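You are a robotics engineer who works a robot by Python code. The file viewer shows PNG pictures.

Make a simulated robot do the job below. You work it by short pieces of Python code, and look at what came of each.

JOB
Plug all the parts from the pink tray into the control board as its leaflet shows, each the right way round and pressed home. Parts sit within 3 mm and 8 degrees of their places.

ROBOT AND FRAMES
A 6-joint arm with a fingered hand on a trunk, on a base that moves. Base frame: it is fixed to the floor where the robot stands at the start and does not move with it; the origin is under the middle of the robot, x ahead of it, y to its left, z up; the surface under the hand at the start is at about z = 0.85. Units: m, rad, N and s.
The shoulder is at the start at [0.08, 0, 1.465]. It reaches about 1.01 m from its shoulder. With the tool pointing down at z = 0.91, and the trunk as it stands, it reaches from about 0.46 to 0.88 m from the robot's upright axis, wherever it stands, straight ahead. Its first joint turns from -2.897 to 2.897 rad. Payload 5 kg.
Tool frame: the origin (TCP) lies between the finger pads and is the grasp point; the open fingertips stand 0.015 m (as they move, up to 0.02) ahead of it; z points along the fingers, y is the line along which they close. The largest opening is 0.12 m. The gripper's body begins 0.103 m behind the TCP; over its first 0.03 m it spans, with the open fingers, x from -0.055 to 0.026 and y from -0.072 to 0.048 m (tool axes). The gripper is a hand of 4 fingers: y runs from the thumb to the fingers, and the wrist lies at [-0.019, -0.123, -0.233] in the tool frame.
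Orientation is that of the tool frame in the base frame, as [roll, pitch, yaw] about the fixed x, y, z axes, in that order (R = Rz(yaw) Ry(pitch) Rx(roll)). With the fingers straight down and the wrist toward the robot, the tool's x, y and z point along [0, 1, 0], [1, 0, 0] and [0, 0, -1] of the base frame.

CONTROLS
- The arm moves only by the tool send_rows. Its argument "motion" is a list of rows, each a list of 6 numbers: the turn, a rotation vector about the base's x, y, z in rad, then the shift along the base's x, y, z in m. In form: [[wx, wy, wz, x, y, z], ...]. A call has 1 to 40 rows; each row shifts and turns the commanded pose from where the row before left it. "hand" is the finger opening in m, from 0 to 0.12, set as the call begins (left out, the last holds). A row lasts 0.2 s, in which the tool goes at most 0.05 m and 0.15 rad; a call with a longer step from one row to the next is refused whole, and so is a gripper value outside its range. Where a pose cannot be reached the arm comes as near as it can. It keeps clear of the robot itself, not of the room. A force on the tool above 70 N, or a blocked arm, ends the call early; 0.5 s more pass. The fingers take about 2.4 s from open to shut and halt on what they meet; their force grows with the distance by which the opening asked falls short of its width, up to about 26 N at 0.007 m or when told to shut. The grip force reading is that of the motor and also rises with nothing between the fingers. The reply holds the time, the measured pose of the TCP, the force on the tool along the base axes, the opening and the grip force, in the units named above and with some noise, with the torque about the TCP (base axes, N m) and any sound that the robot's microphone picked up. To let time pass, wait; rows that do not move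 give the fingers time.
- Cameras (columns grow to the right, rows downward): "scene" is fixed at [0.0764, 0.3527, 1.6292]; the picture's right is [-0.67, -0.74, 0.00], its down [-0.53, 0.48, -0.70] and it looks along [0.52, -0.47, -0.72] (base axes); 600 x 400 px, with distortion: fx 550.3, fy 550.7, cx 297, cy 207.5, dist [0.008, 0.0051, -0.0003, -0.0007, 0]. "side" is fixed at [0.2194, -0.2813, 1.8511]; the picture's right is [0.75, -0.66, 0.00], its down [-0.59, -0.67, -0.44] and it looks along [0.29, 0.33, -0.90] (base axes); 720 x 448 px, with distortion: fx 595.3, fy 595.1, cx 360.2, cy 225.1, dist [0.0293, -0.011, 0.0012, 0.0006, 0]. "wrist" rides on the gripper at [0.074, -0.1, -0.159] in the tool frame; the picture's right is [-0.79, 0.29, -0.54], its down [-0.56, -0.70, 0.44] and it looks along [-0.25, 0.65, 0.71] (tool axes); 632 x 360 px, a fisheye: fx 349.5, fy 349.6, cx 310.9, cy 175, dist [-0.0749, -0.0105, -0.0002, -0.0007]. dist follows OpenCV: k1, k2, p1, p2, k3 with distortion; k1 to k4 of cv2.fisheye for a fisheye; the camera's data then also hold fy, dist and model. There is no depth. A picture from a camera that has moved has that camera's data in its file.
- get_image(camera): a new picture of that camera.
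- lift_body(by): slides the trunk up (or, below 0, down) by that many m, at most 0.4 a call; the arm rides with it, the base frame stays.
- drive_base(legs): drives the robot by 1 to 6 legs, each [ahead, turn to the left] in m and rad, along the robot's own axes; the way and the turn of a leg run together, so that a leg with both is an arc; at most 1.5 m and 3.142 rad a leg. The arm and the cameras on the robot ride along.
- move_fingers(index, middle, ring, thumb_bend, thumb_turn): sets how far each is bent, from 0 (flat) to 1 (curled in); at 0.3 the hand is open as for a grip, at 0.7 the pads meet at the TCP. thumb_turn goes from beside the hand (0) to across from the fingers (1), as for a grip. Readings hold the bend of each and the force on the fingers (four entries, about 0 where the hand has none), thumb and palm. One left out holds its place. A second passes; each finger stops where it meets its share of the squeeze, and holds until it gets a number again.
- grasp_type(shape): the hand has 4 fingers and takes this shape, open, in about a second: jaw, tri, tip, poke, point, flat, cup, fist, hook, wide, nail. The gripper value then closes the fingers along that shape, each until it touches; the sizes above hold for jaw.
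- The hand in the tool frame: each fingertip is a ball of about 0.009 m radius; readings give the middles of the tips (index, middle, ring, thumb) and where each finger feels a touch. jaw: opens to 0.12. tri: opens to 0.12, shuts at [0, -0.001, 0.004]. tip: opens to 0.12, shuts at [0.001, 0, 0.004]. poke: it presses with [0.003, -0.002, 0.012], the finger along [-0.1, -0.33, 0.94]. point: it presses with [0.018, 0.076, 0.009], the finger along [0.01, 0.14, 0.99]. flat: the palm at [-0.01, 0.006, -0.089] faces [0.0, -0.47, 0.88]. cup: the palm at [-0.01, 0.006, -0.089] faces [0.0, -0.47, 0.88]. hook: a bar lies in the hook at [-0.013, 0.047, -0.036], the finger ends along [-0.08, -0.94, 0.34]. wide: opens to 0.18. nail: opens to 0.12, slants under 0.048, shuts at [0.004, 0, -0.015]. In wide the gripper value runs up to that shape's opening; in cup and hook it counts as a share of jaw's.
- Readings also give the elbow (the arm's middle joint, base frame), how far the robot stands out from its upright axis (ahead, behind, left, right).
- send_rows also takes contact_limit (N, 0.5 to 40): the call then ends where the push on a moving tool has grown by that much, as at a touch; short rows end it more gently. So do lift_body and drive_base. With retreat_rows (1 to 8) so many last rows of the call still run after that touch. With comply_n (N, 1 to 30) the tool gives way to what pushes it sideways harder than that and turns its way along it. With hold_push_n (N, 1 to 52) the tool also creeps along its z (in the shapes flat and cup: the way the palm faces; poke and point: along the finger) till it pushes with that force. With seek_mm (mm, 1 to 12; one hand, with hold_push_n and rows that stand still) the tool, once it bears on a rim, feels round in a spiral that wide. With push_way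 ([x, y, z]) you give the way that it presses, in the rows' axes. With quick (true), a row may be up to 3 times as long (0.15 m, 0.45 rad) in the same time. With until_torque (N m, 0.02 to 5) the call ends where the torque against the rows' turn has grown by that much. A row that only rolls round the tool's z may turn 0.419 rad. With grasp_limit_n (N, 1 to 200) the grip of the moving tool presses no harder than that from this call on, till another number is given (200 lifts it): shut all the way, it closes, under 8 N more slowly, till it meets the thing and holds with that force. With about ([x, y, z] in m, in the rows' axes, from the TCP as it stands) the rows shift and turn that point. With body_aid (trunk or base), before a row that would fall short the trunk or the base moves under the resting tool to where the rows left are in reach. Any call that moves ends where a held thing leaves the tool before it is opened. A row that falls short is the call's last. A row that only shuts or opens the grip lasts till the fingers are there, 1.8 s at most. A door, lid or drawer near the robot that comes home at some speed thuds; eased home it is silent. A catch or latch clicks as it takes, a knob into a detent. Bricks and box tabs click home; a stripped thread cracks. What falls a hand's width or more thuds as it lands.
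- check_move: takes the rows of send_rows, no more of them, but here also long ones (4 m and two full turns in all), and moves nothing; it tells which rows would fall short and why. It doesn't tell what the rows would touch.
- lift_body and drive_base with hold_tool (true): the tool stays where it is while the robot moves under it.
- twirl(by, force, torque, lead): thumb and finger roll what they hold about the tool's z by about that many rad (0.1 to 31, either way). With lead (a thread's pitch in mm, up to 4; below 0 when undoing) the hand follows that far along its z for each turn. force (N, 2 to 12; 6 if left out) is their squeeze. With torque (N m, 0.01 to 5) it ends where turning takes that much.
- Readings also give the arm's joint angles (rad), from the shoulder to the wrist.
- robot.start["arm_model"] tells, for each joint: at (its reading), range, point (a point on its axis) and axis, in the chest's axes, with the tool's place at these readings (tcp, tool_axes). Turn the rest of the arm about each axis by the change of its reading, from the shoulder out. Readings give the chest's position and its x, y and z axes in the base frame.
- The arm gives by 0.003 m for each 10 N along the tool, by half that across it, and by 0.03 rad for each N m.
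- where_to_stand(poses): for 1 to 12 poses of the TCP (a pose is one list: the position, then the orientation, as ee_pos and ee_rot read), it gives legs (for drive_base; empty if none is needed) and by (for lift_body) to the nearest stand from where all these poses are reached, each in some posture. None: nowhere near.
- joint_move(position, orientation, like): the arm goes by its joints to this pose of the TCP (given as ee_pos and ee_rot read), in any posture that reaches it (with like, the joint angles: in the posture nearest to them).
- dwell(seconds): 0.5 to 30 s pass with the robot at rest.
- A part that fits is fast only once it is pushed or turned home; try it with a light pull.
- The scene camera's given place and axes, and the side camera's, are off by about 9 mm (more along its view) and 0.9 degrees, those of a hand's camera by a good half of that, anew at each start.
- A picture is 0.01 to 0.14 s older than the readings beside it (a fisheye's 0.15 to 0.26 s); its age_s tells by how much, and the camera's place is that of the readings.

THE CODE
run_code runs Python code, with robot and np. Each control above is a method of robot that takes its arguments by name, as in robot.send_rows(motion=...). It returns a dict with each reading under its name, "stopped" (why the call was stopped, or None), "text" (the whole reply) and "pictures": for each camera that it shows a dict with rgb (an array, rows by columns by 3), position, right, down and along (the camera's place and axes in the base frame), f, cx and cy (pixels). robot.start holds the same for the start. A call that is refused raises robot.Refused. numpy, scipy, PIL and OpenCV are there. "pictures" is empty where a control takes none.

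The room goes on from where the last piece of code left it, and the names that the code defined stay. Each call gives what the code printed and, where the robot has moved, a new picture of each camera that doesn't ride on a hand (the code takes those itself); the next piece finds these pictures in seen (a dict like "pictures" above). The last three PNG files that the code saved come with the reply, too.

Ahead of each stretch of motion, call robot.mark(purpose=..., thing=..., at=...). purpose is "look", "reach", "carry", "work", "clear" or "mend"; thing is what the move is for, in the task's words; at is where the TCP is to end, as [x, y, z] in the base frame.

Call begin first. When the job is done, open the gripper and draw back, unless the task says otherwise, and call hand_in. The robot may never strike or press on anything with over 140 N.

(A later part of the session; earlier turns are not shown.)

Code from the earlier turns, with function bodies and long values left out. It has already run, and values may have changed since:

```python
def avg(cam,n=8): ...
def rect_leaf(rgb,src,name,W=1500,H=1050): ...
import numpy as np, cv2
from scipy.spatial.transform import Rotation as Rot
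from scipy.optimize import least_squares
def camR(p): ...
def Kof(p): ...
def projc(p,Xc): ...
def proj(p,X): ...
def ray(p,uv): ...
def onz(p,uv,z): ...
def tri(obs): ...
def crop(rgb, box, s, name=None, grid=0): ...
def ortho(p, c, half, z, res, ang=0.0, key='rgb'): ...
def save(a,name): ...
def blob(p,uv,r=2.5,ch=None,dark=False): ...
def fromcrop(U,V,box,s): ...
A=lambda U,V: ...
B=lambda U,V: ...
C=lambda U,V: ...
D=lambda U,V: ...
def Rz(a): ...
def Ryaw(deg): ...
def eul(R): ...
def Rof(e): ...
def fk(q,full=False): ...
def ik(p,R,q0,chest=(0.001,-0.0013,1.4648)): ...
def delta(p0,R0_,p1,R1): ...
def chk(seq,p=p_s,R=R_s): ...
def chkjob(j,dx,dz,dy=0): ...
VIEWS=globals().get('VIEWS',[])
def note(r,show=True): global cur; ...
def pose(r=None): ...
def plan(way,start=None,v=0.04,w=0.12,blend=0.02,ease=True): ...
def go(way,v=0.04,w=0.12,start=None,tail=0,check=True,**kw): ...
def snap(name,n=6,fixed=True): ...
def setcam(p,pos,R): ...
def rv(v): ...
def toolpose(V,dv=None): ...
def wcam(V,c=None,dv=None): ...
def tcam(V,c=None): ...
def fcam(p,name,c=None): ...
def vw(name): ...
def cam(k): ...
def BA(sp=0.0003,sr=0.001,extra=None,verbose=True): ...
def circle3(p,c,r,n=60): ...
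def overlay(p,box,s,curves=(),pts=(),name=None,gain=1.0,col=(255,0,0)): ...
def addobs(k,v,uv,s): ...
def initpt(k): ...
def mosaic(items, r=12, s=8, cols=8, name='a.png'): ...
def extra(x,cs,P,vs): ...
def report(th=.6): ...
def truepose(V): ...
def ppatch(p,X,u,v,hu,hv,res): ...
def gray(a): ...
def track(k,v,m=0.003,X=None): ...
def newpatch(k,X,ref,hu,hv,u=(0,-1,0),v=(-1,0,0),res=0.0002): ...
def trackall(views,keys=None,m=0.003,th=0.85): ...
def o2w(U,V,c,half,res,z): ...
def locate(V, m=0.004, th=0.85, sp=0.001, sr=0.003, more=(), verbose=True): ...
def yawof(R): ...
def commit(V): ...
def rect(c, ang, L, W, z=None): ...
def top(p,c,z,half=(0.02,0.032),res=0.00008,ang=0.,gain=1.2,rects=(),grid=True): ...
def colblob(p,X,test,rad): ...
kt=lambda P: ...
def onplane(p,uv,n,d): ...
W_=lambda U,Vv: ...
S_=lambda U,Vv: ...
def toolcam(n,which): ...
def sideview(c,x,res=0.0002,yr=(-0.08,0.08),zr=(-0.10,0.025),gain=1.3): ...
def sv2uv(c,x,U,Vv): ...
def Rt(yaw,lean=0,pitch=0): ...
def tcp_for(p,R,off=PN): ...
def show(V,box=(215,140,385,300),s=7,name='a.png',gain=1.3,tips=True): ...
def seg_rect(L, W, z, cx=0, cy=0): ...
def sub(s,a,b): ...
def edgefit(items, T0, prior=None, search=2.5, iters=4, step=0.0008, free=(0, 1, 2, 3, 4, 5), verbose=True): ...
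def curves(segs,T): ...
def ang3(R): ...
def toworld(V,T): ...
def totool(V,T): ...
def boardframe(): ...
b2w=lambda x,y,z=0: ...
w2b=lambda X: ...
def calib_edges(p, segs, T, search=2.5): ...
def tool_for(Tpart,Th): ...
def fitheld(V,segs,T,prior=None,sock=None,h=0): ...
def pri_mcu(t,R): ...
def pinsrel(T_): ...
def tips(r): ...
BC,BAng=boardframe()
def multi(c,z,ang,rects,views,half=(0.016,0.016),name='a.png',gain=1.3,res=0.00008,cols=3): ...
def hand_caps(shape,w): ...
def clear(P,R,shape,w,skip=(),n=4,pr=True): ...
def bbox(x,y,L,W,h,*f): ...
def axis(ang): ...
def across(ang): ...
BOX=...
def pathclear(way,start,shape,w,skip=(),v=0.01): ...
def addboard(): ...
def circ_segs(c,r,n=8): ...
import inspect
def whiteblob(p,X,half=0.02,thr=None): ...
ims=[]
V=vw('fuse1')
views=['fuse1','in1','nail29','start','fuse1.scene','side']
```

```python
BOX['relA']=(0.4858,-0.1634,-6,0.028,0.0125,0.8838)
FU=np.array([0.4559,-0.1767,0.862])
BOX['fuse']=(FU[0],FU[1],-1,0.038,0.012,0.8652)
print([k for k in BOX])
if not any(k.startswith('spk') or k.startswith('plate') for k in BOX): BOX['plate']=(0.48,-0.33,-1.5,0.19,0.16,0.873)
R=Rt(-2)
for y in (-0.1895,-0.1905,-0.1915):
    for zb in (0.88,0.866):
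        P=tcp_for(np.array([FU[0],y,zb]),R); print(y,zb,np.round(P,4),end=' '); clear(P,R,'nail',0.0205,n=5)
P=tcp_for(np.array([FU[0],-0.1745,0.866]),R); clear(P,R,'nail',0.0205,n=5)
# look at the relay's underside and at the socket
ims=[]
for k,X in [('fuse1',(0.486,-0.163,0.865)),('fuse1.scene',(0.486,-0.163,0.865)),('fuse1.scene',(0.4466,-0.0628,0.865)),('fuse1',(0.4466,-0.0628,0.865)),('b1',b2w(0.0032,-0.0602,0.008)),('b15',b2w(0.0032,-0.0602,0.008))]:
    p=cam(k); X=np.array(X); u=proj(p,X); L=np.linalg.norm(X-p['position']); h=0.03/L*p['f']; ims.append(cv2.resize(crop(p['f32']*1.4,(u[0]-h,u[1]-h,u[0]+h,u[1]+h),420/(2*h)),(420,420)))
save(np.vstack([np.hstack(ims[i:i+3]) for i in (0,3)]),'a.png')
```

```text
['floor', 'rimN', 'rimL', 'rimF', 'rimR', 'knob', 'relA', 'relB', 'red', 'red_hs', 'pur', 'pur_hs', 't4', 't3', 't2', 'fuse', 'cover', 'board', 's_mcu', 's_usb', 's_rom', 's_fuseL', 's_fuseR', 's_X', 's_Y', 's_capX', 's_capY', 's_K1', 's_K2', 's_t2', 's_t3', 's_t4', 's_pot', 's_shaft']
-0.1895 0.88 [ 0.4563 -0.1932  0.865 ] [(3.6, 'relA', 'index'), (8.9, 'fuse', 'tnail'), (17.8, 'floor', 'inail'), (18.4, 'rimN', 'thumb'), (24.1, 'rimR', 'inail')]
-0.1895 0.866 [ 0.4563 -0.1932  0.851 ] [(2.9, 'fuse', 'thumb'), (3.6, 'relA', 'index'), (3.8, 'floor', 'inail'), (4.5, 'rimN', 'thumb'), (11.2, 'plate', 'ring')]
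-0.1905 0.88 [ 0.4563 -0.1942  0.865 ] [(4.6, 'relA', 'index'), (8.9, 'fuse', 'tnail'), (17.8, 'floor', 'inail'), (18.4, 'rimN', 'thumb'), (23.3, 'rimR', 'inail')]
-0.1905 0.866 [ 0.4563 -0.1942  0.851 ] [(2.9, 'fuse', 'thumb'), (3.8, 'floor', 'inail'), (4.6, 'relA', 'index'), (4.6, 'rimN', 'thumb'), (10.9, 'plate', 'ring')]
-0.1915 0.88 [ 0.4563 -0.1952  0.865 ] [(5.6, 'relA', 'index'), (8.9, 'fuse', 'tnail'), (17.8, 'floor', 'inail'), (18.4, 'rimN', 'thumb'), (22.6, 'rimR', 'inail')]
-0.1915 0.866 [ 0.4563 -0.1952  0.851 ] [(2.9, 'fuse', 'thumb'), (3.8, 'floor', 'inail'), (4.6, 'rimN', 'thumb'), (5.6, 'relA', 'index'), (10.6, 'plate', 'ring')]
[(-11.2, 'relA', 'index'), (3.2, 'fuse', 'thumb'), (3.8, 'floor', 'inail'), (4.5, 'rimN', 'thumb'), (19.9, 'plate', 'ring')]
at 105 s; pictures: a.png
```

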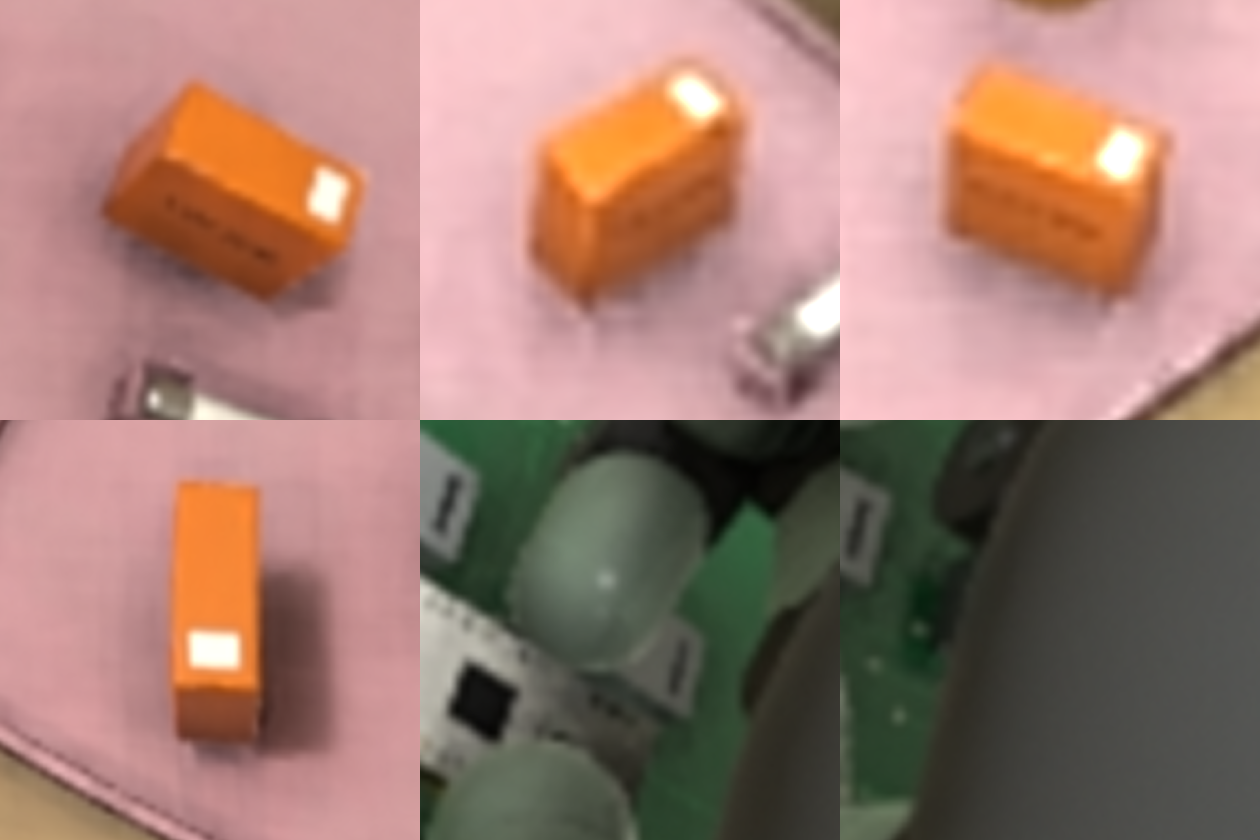

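```python
V=vw('fuse1'); S=toolpose(V); R=Rt(-2)
P1=tcp_for(np.array([FU[0],-0.1908,0.897]),R); P2=tcp_for(np.array([FU[0],-0.1908,0.868]),R)
way=[(P1,R),(P2,R)]
print(pathclear(way,S,'nail',0.0205))
robot.mark(purpose='reach',thing='fuse',at=[float(x) for x in P2])
r=go(way,v=0.014,w=0.08,start=S,tail=3)
V=snap('fuse2',8); locate(V); print('aim',P2); show(V,(215,140,385,300),6,'a.png')
```

```text
path: least room at [ 0.4563 -0.1945  0.853 ] [(3.4, 'fuse', 'thumb'), (4.9, 'relA', 'index')]
3.4
t 106.5 stop None pos [0.4573, -0.1951, 0.8542] rot [-3.141, -0.003, 1.534] F [-0.5, -0.1, -0.1] M [0.02, 0.0, -0.01] open 0.0205 grip 0.0 ff [0.0, 0.0, 0.0, 0.1, 0.1, 0.1]
fuse2 marks 2 / 2 rms 0.06 pos [ 0.4561 -0.1936  0.8526] yaw -1.97 | vis-ee [-1.2  1.5 -1.6] [-0.9 -2.4  2.3] | vis-cam [-0.1 -0.2  0.  -0.7  1.7  0.1]
aim [ 0.4563 -0.1945  0.853 ]
at 107 s; pictures: scene, side, a.png
```

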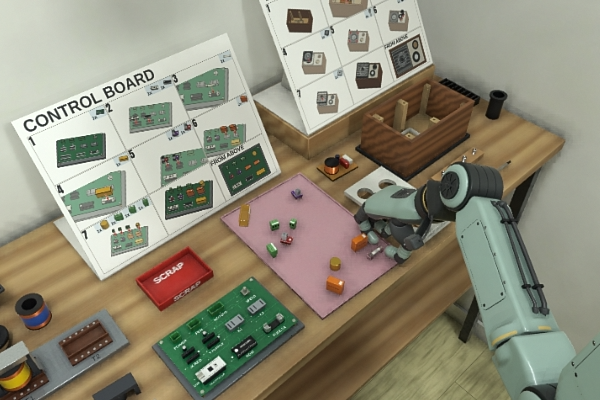

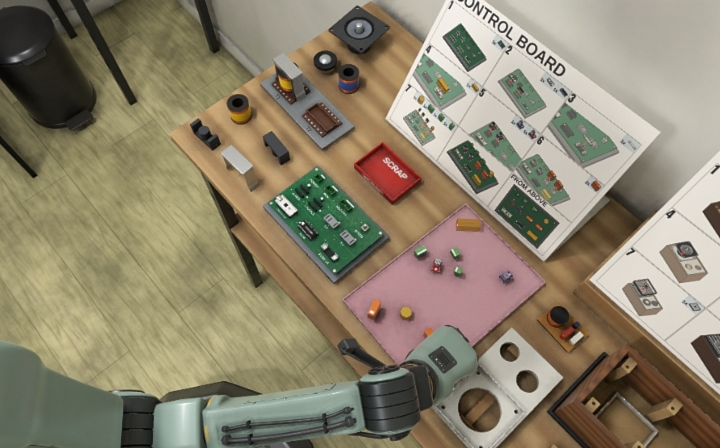

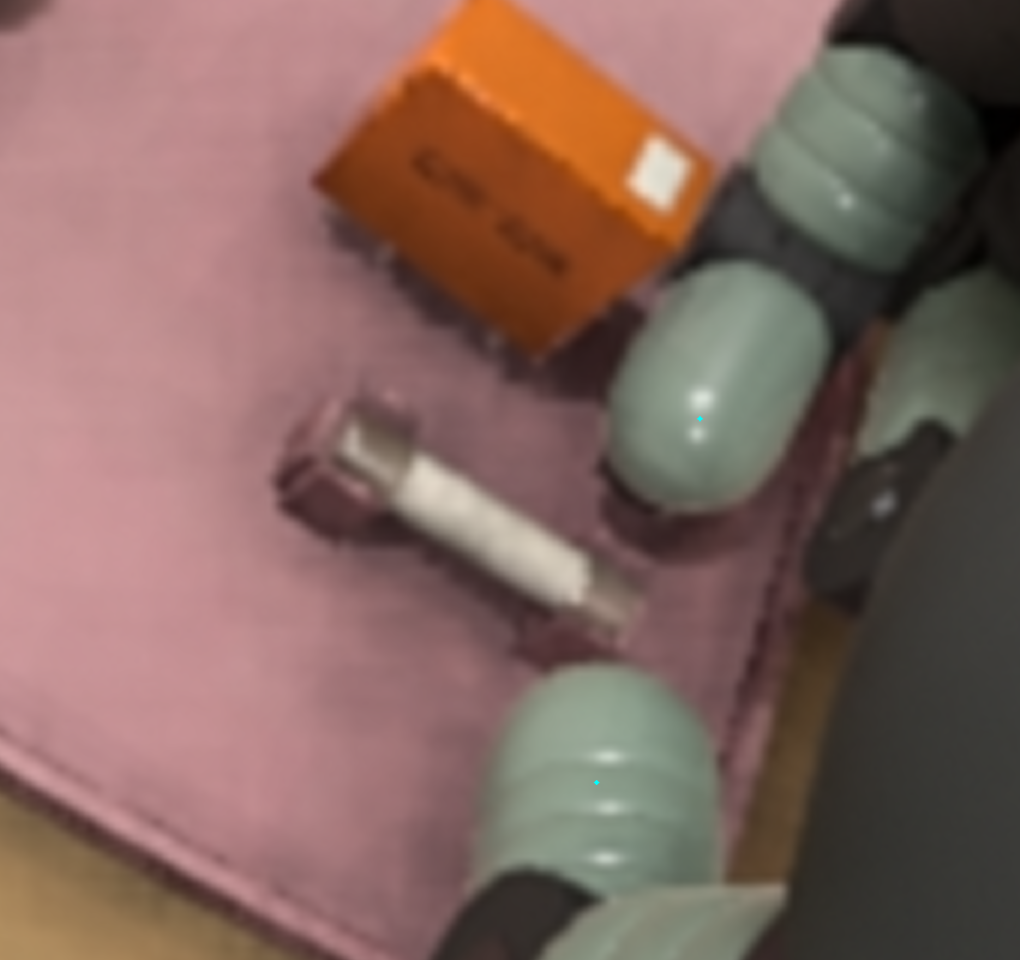

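```python
S=toolpose(V); R=Rt(-2)
P1=tcp_for(np.array([FU[0]+0.0003,-0.1748,0.8675]),R); P2=tcp_for(np.array([FU[0]+0.0003,-0.1768,0.8688]),R)
robot.mark(purpose='reach',thing='fuse',at=[float(x) for x in P2])
r=go([(P1,R),(P2,R)],v=0.003,start=S,tail=3,contact_limit=5)
V=snap('fuse3',8); locate(V); print('aim',P2); show(V,(215,140,385,300),6,'a.png')
multi((0.486,-0.1515),0.8838,-6,[(0.028,0.0125)],['fuse3','fuse3.scene','fuse3.side'],half=(0.016,0.022),name='b.png',res=0.0001)
```

```text
t 108.9 stop None pos [0.4581, -0.1811, 0.8532] rot [-3.141, -0.003, 1.534] F [0.6, 0.8, 0.2] M [0.01, -0.05, 0.0] open 0.0205 grip 0.1 ff [0.1, 0.0, 0.1, 0.1, 0.0, 0.1]
fuse3 marks 3 / 3 rms 0.09 pos [ 0.4565 -0.1803  0.8536] yaw -1.99 | vis-ee [-1.6  0.8  0.4] [ 0.6 -2.3  2.1] | vis-cam [-0.2 -0.5 -1.5  1.4  1.2  0.9]
aim [ 0.4566 -0.1805  0.8538]
at 109 s; pictures: scene, side, a.png, b.png
```

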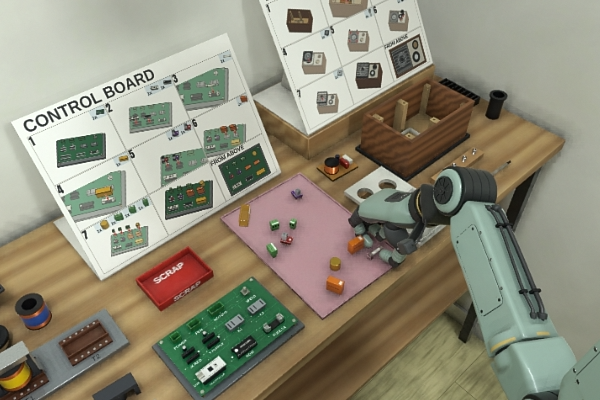

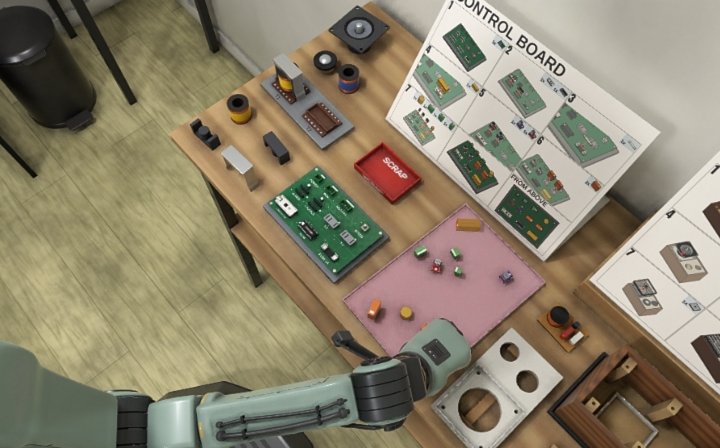

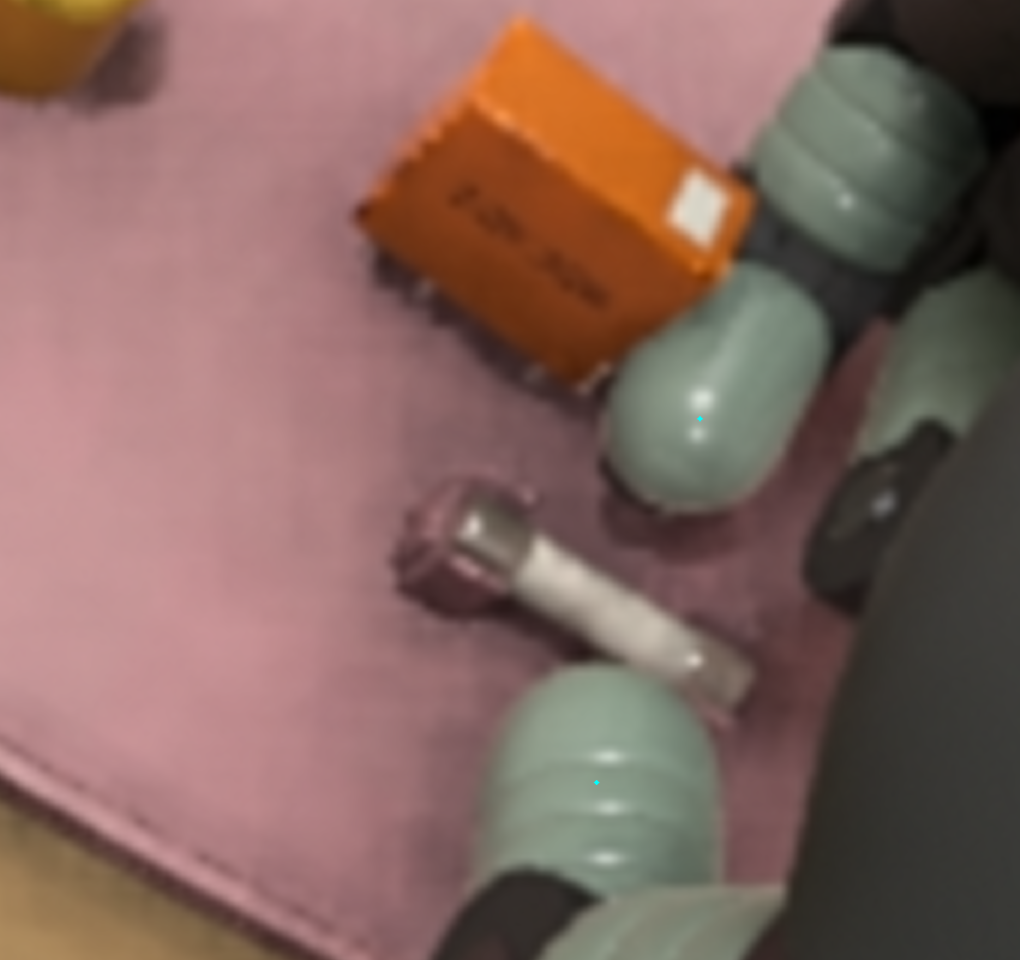

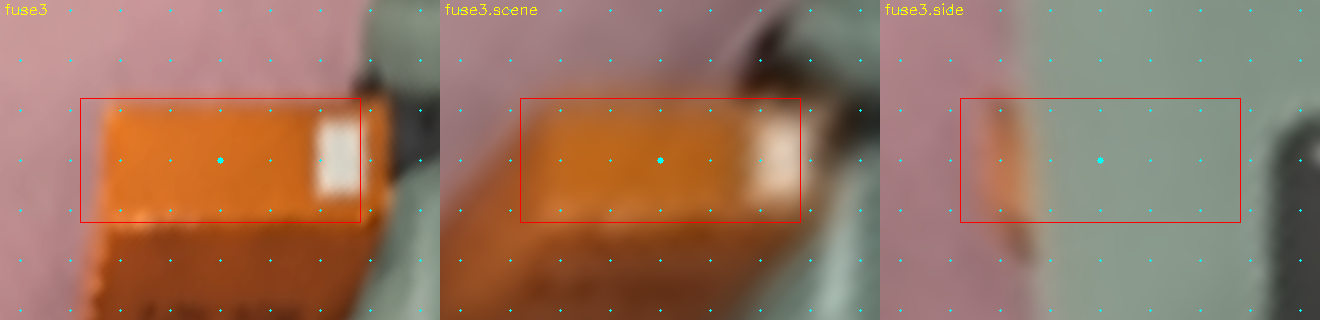

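```python
BOX['relA']=(0.4858,-0.1543,-4.5,0.028,0.0125,0.8838)
def cylsegs(p,T,r,y0,y1):
    # silhouette lines of a cylinder along part y, as seen from cam p (segments in the part frame)
    c=T[1].T@(np.asarray(p['position'])-T[0]); d=np.array([c[0],0,c[2]]); L=np.linalg.norm(d); d/=L; n=np.array([d[2],0,-d[0]])
    out=[]
    for s in (1,-1):
        q=r*(d*r/L+s*n*np.sqrt(1-(r/L)**2)); out.append((q+[0,y0,0],q+[0,y1,0]))
    return out
def ring(r,y,a0=-80,a1=80,n=6):
    a=np.radians(np.linspace(a0,a1,n+1)); Q=np.c_[r*np.sin(a),np.full(n+1,y),r*np.cos(a)]; return [(Q[i],Q[i+1]) for i in range(n)]
T=(FU.copy(),Rz(np.radians(-1)))
def fusesegs(p,T,r=0.003): return cylsegs(p,T,r,-0.008,0.008)+ring(r,0.0095,-70,30,4)+ring(r,-0.0095,-70,30,4)
items=[(cam(k),fusesegs(cam(k),T),w) for k,w in [('fuse1',1),('fuse2',1),('fuse3',1),('in1',.7)]]+[(cam(k),cylsegs(cam(k),T,.003,-.008,.008),.5) for k in('back','start','side','scene')]
T=edgefit(items,T,search=1.5,free=(2,3,4,5)); print(T[0],ang3(T[1])); TF=T
print('in tool',totool(vw('fuse3'),T)[0]*1000)
ims=[]
for k in ('fuse1','fuse2','fuse3'):
    p=cam(k); u=proj(p,T[0]); ims.append(overlay(p,(u[0]-38,u[1]-30,u[0]+38,u[1]+30),6,curves(fusesegs(p,T)+ring(.0032,.016)+ring(.0032,-.016),T),gain=1.2))
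save(np.hstack([i[:358,:454] for i in ims]),'a.png')
```

```text
edges 378 rms 0.31 sd(mrad,mm) [6.2 0.1 0.1 0.2]
[ 0.4562 -0.1761  0.8618] [ 0.   0.  -2.3]
in tool [ 4.2445 -0.3862 -8.2251]
at 109 s; pictures: a.png
```

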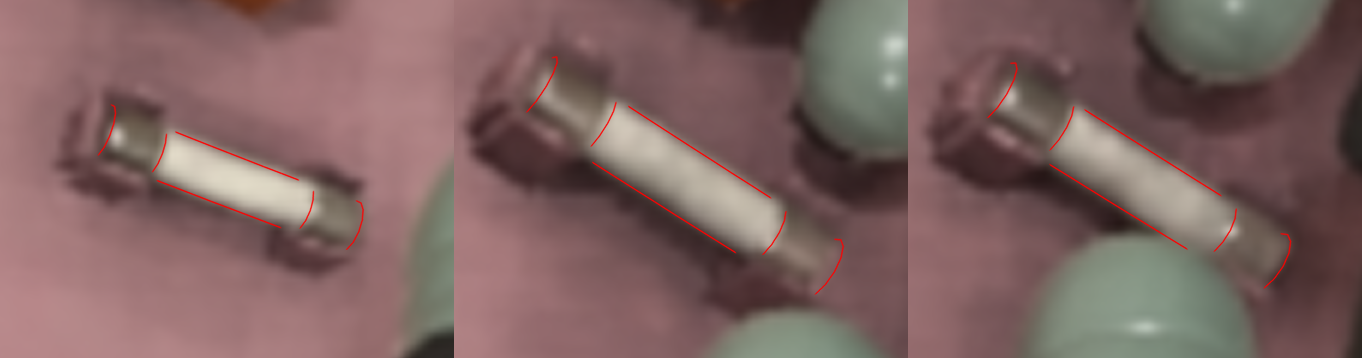

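```python
r=note(robot.send_rows(motion=[[0.]*6]*3,hand=0.0,grasp_limit_n=5)); tips(r)
V=snap('fuse4',8); locate(V); show(V,(255,170,385,300),7,'a.png',tips=False)
```

```text
t 110.8 stop None pos [0.4589, -0.1806, 0.8549] rot [-3.141, -0.003, 1.534] F [1.7, 0.3, -0.4] M [0.01, 0.02, -0.04] open 0.0001 grip 5.3 ff [6.0, 0.0, 0.0, 0.1, 4.2, 0.0]
   tips [0.006, 0.0065, -0.0144] [0.0031, -0.0116, -0.0156] touch [[0.0028, -0.0002, -0.0076], None, None, [-0.0014, -0.0044, -0.0084]] mean [0.91, 0.06, 0.01] heard None
fuse4 marks 3 / 3 rms 0.11 pos [ 0.4578 -0.1812  0.8544] yaw -1.83 | vis-ee [-1.1 -0.6 -0.5] [-2.3 -0.4  4.8] | vis-cam [-1.3  0.2  2.1  0.   0.7 -0.2]
at 111 s; pictures: scene, side, a.png
```

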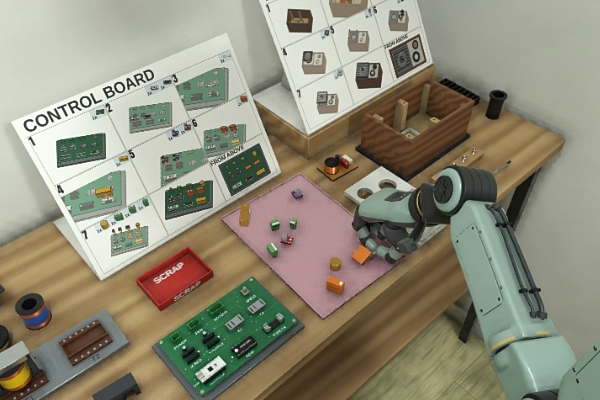

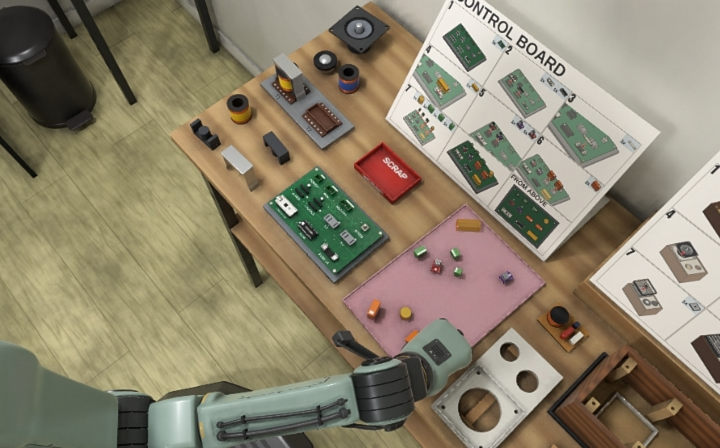

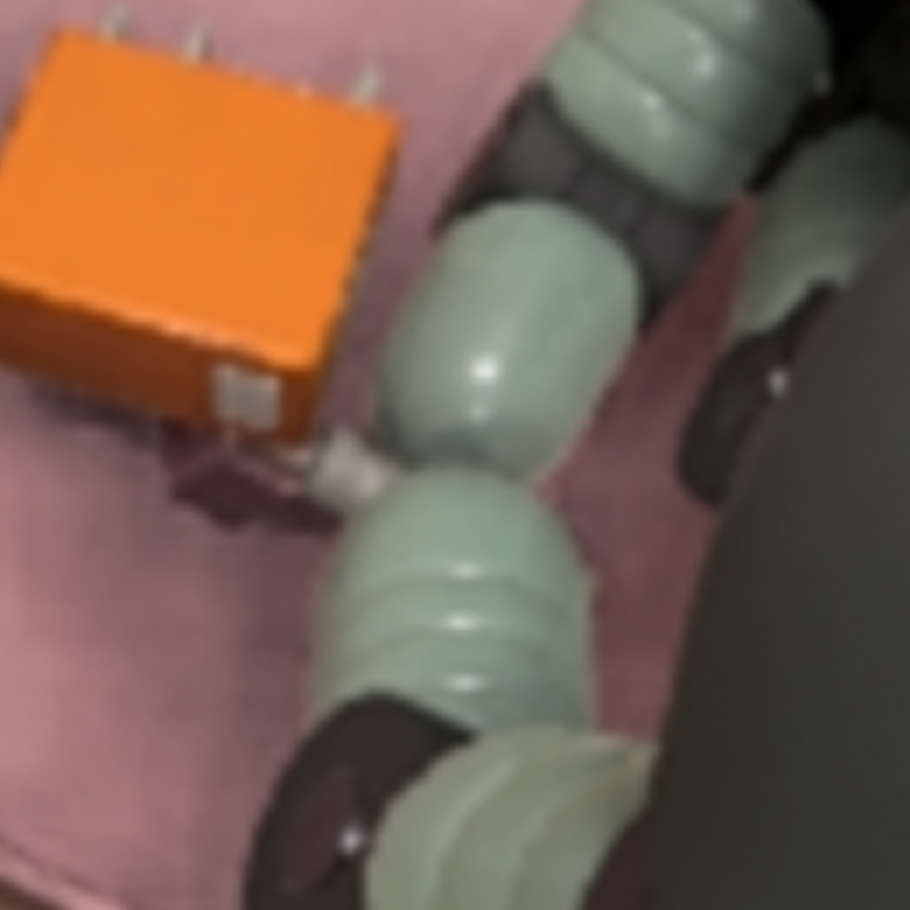

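```python
V=vw('fuse4'); V['wrist']=avg('wrist',16); V['scene']=avg('scene',12); V['side']=avg('side',12)
crop(V['wrist']['f32']*1.25,(228,150,348,270),8,'a.png')
ims=[]
for k in ('fuse4.scene','fuse4.side'):
    p=cam(k); u=proj(p,np.array([0.468,-0.158,0.866])); h=26 ; ims.append(crop(p['f32']*1.2,(u[0]-h,u[1]-h,u[0]+h,u[1]+h),12)[:620,:620])
save(np.hstack(ims),'b.png')
for k in ('fuse4.scene','fuse4.side'): print(proj(cam(k),np.array([0.468,-0.158,0.866]))-26)
```

```text
[337.6715 224.925 ]
[395.0695 317.0108]
at 111 s; pictures: a.png, b.png
```

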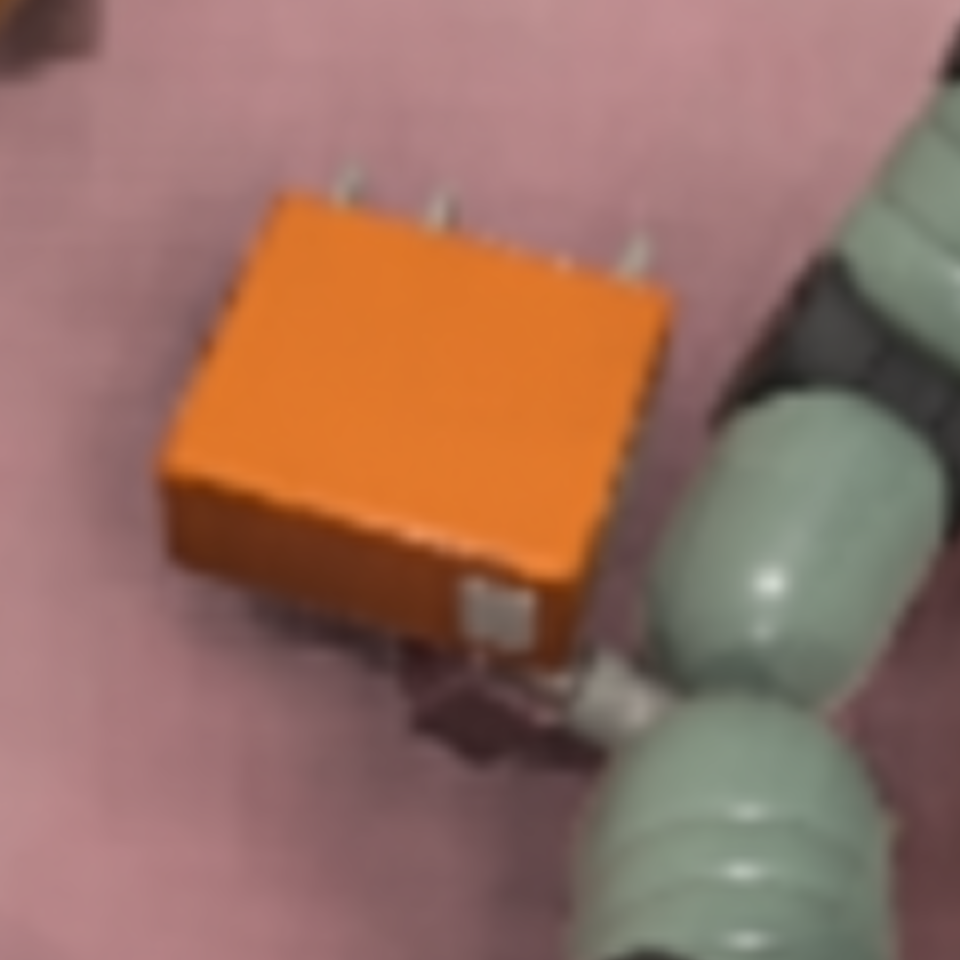

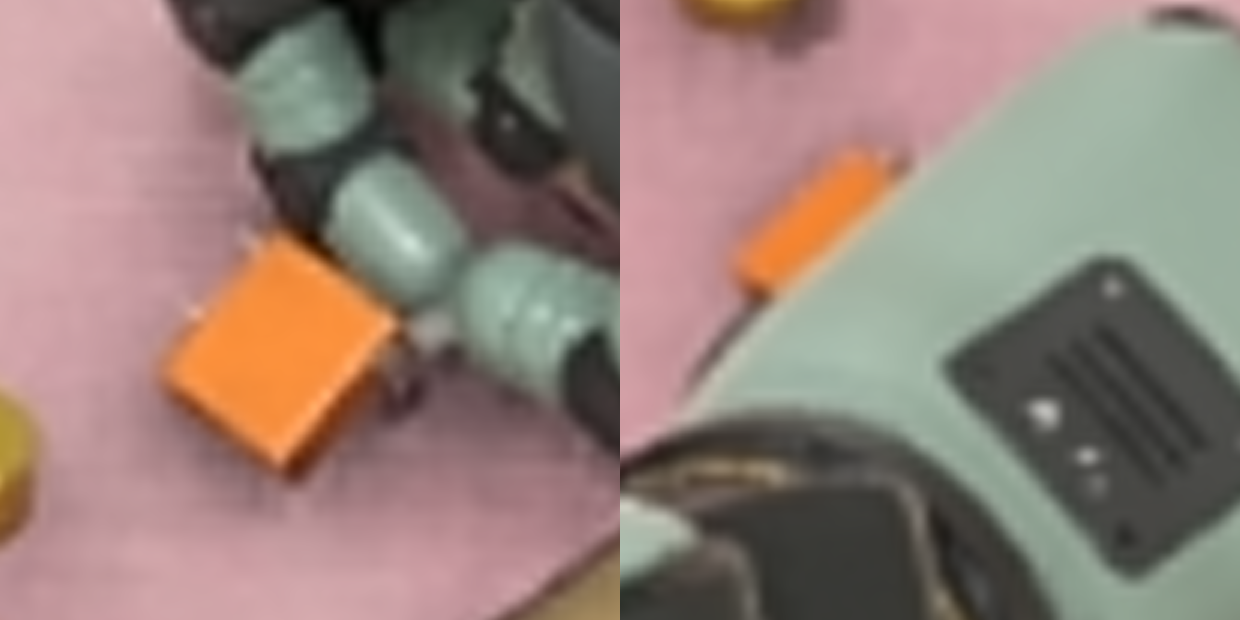

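```python
pw=cam('fuse4'); ps=cam('fuse4.scene')
uw=np.array([(283,193),(675,295),(580,580),(158,465),(175,555),(570,665)])/8+[228,150]
us=np.array([(160,375),(275,230),(400,325),(283,472)])/12+[337.67,224.925]
for i in range(4): print(tri([(pw,uw[i]),(ps,us[i])]))
# part frame: origin = middle of the top face, z up, y along (mark at -y), x across
def corners(H,L=.028,W=.0125): return np.array([(W/2,L/2,-H),(W/2,-L/2,-H),(W/2,-L/2,0),(W/2,L/2,0),(-W/2,L/2,0),(-W/2,-L/2,0)])
def f(x):
    X=corners(x[6])@rv(x[:3]).T+x[3:6]
    return np.r_[(proj(pw,X)-uw).ravel(),(proj(ps,X[:4])-us).ravel()]
s=least_squares(f,np.r_[0,-1.1,0,0.455,-0.152,0.872,0.025],x_scale=1e-3); x=s.x
TR=(x[3:6],rv(x[:3])); print(x,ang3(TR[1]),np.round(s.fun,1)); H=x[6]
B=np.array([(sx*.00625,sy*.014,z) for z in (0,-H,-.0313) for sx in(1,-1) for sy in(1,-1)]); print(B@TR[1].T+TR[0]); print(TR[1])
```

```text
(array([ 0.4763, -0.1337,  0.8643]), [array([-0.97,  0.68]), array([-0.07, -0.36])])
(array([ 0.4775, -0.1587,  0.8769]), [array([-0.82,  0.33]), array([ 0.02, -0.26])])
(array([ 0.452 , -0.1582,  0.8786]), [array([-1.47,  0.97]), array([-0.08, -0.49])])
(array([ 0.4515, -0.1339,  0.8647]), [array([-1.41,  1.47]), array([-0.24, -0.55])])
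[-0.3715 -1.618   0.4168  0.4539 -0.1498  0.8652  0.0227] [-98.7 -61.1 100.3] [-0.6 -0.2 -0.4 -0.  -0.4  0.3  0.3 -0.1  0.3  0.2  0.1  0.5  0.  -0.6  0.4 -0.4 -0.4 -0.8 -0.8 -1.1]
[[ 0.4533 -0.1345  0.864 ]
 [ 0.4535 -0.1591  0.8774]
 [ 0.4544 -0.1404  0.8531]
 [ 0.4546 -0.165   0.8664]
 [ 0.4759 -0.1334  0.8657]
 [ 0.4761 -0.158   0.879 ]
 [ 0.477  -0.1394  0.8547]
 [ 0.4772 -0.164   0.8681]
 [ 0.4845 -0.133   0.8663]
 [ 0.4847 -0.1576  0.8796]
 [ 0.4855 -0.1389  0.8553]
 [ 0.4857 -0.1636  0.8687]]
[[-0.0867 -0.0071 -0.9962]
 [ 0.475   0.8787 -0.0476]
 [ 0.8757 -0.4774 -0.0728]]
at 111 s; pictures: none, as the robot has not moved
```

```python
V=vw('fuse4'); S=toolpose(V); Th=totool(V,TF); print('in tool',Th[0]*1000,ang3(Th[1]@np.eye(3)))
P,R=S
way=[(P+[0,0,0.0055],R),(P+[-0.001,-0.007,0.0085],R),(P+[-0.001,-0.008,0.024],R)]
robot.mark(purpose='carry',thing='fuse',at=[float(x) for x in way[-1][0]])
r=go(way,v=0.004,start=S,tail=3); tips(r)
V=snap('fuse5',10); locate(V); show(V,(228,150,368,290),7,'a.png',tips=False)
```

```text
in tool [ 5.0905 -1.794  -7.3805] [180.    0.   90.4]
t 113.4 stop None pos [0.4564, -0.1895, 0.878] rot [-3.141, -0.003, 1.534] F [0.2, 0.1, 0.2] M [0.0, -0.03, 0.01] open 0.0001 grip 5.5 ff [4.8, 0.0, 0.1, 0.0, 5.2, 0.1]
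   tips [0.006, 0.0065, -0.0144] [0.0031, -0.0116, -0.0156] touch [[0.0022, 0.0001, -0.0082], None, None, [0.0019, -0.0054, -0.0078]] mean [0.3, 0.26, 0.34] heard None
fuse5 marks 5 / 5 rms 0.16 pos [ 0.4557 -0.1892  0.8779] yaw -1.88 | vis-ee [-0.7  0.3 -0.1] [-1.4 -0.9  3.9] | vis-cam [-0.2 -0.3  1.3  1.  -0.   0.8]
at 113 s; pictures: scene, side, a.png
```

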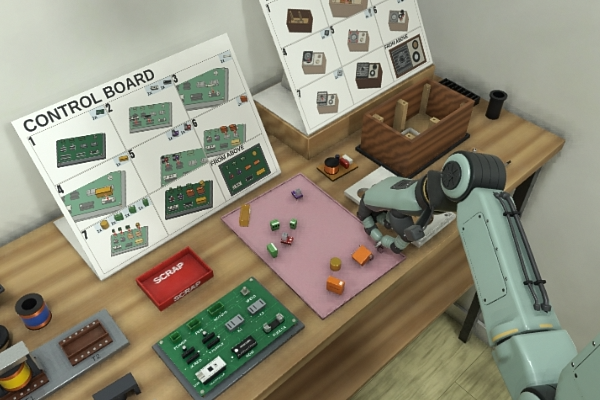

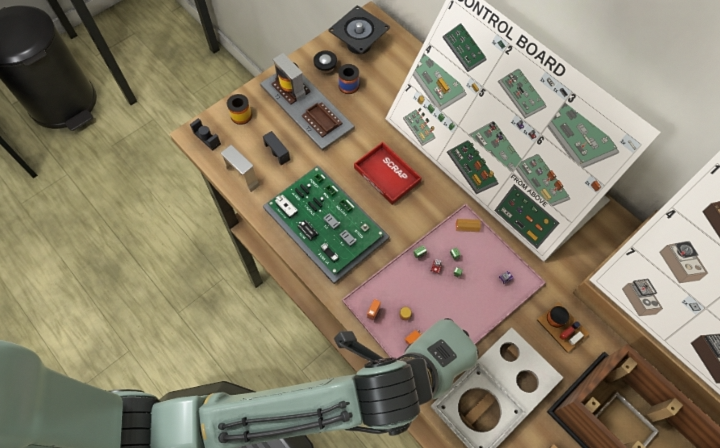

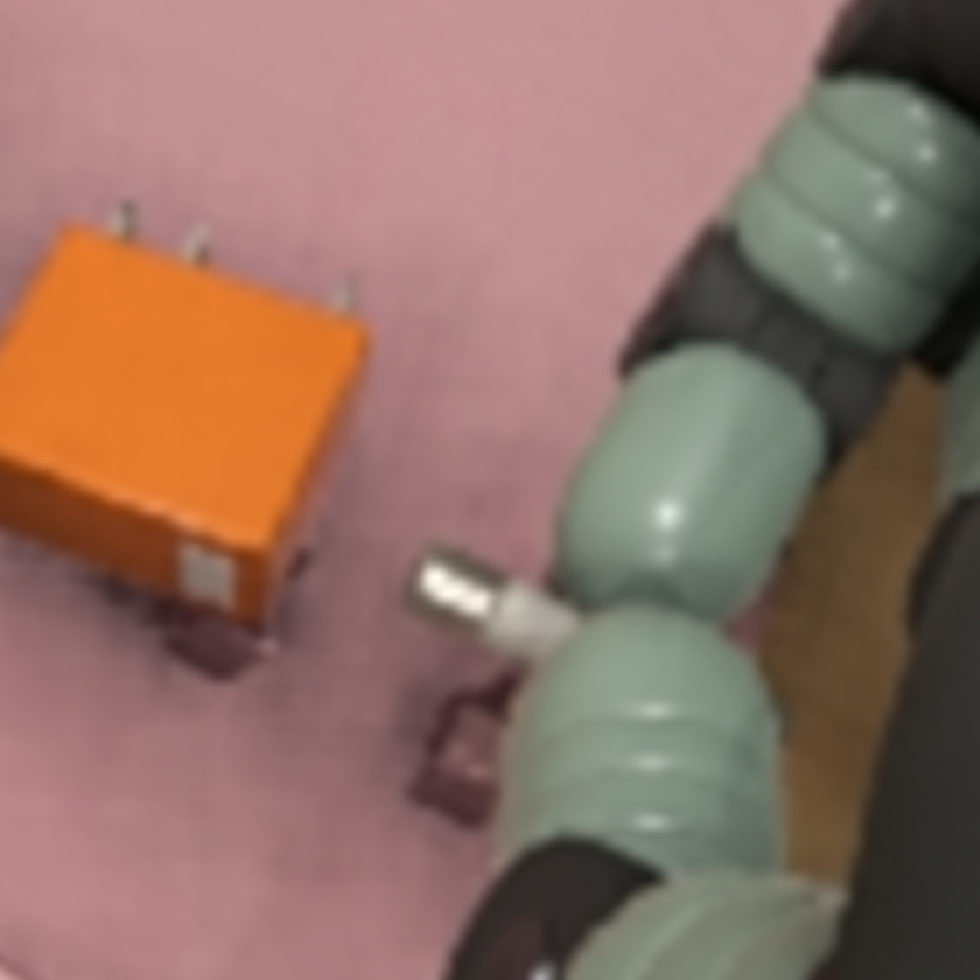

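```python
V=vw('fuse5'); V['wrist']=avg('wrist',20); V['scene']=avg('scene',20)
Tw=toworld(V,Th)
def fsegs(p,T): return cylsegs(p,T,.003,-.0095,.0095)+cylsegs(p,T,.0032,.0095,.016)+cylsegs(p,T,.0032,-.016,-.0095)+ring(.0032,.0095)+ring(.0032,.016,-180,180,12)+ring(.0032,-.0095)+ring(.0032,-.016)
ims=[]
for k,h in (('fuse5',30),('fuse5.scene',13)):
    p=cam(k); u=proj(p,Tw[0]); print(u-h,600/(2*h))
    ims.append(np.vstack([crop(p['f32']*1.3,(u[0]-h,u[1]-h,u[0]+h,u[1]+h),600/(2*h))[:595,:595],overlay(p,(u[0]-h,u[1]-h,u[0]+h,u[1]+h),600/(2*h),curves(fsegs(p,Tw),Tw),gain=1.3)[:595,:595]]))
save(np.hstack(ims),'a.png')
```

```text
[282.2116 213.3068] 10.0
[367.2675 228.006 ] 23.076923076923077
at 113 s; pictures: a.png
```

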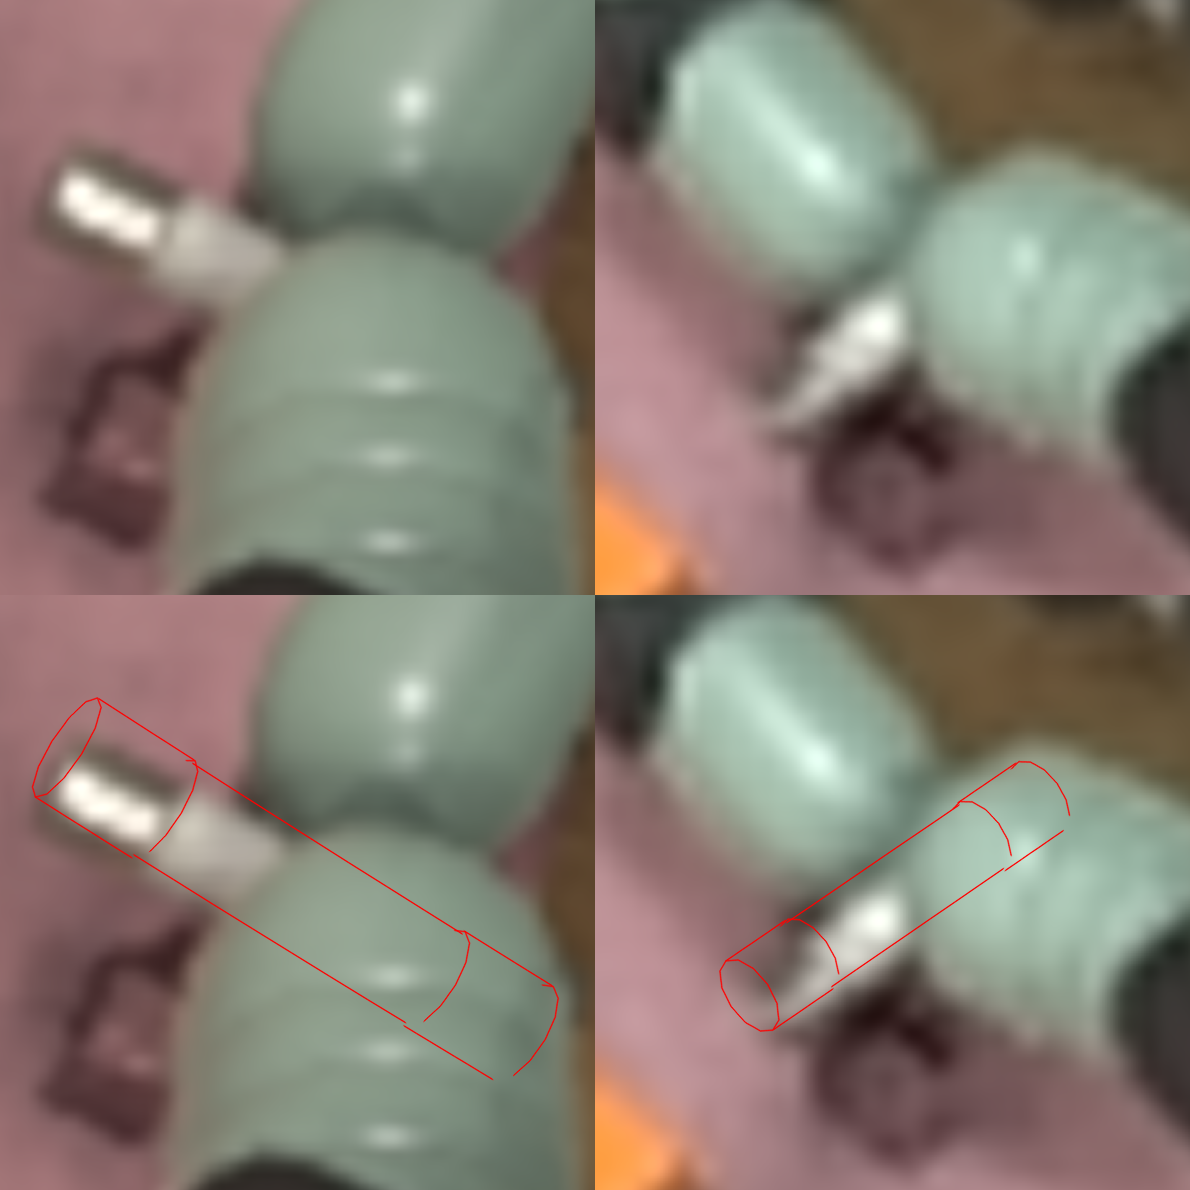

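```python
def fvis(p,T): return cylsegs(p,T,.003,.0045,.009)[:]+cylsegs(p,T,.0032,.010,.0155)+ring(.0031,.0095,-70,30,4)
def fitfuse(V,Th0,sd_dip=.05,scene=True):
    Tw=toworld(V,Th0); P,R=toolpose(V); C=P+R@np.array([0.002,-0.0025,-0.008])
    def prior(t,Rr):
        a=Rr[:,1]; d=C-t; d=d-a*(d@a); return np.r_[d[0]/.0008,d[2]/.0006,a[2]/sd_dip]
    for it in range(2):
        items=[(wcam(V),fvis(wcam(V),Tw),1)]
        Tw=edgefit(items,Tw,prior,search=2.5 if it==0 else 1.5,step=.0005,free=(0,2,3,4,5),verbose=it==1)
    return Tw
T0=(Th[0]+[0,-0.001,-0.0005],Rot.from_rotvec([0,0,-0.11]).as_matrix()@Th[1])
Tw=fitfuse(V,T0); Thf=totool(V,Tw); print(Tw[0],ang3(Tw[1]),'in tool',Thf[0]*1000,Thf[1][:,1])
ims=[]
for k,h in (('fuse5',30),('fuse5.scene',13)):
    p=cam(k); u=proj(p,Tw[0]); ims.append(overlay(p,(u[0]-h,u[1]-h,u[0]+h,u[1]+h),600/(2*h),curves(fsegs(p,Tw),Tw),gain=1.3)[:595,:595])
save(np.hstack(ims),'a.png')
CL=b2w(-0.040,-0.0602,0.0102); print(CL)
views=[k for k in ('in1','in2b','b1','nail29','mcu_n1','fuse3','fuse5.scene','fuse5.side')]
multi(CL,BC[2]+0.013,np.degrees(BAng),[(0.033,0.009),(0.020,0.009)],['in1','in2b','nail29','rom1','fuse5.scene','fuse5.side'],half=(0.014,0.022),name='b.png',res=0.0001,gain=1.1)
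```

```text
edges 33 rms 0.30 sd(mrad,mm) [47.  31.3  0.4  0.5  0.5]
[ 0.4534 -0.1829  0.8854] [-2.4  0.1  2. ] in tool [ 6.2699 -2.5527 -7.4774] [ 0.9967 -0.0685  0.0429]
[0.456  0.0653 0.881 ]
at 113 s; pictures: a.png, b.png
```

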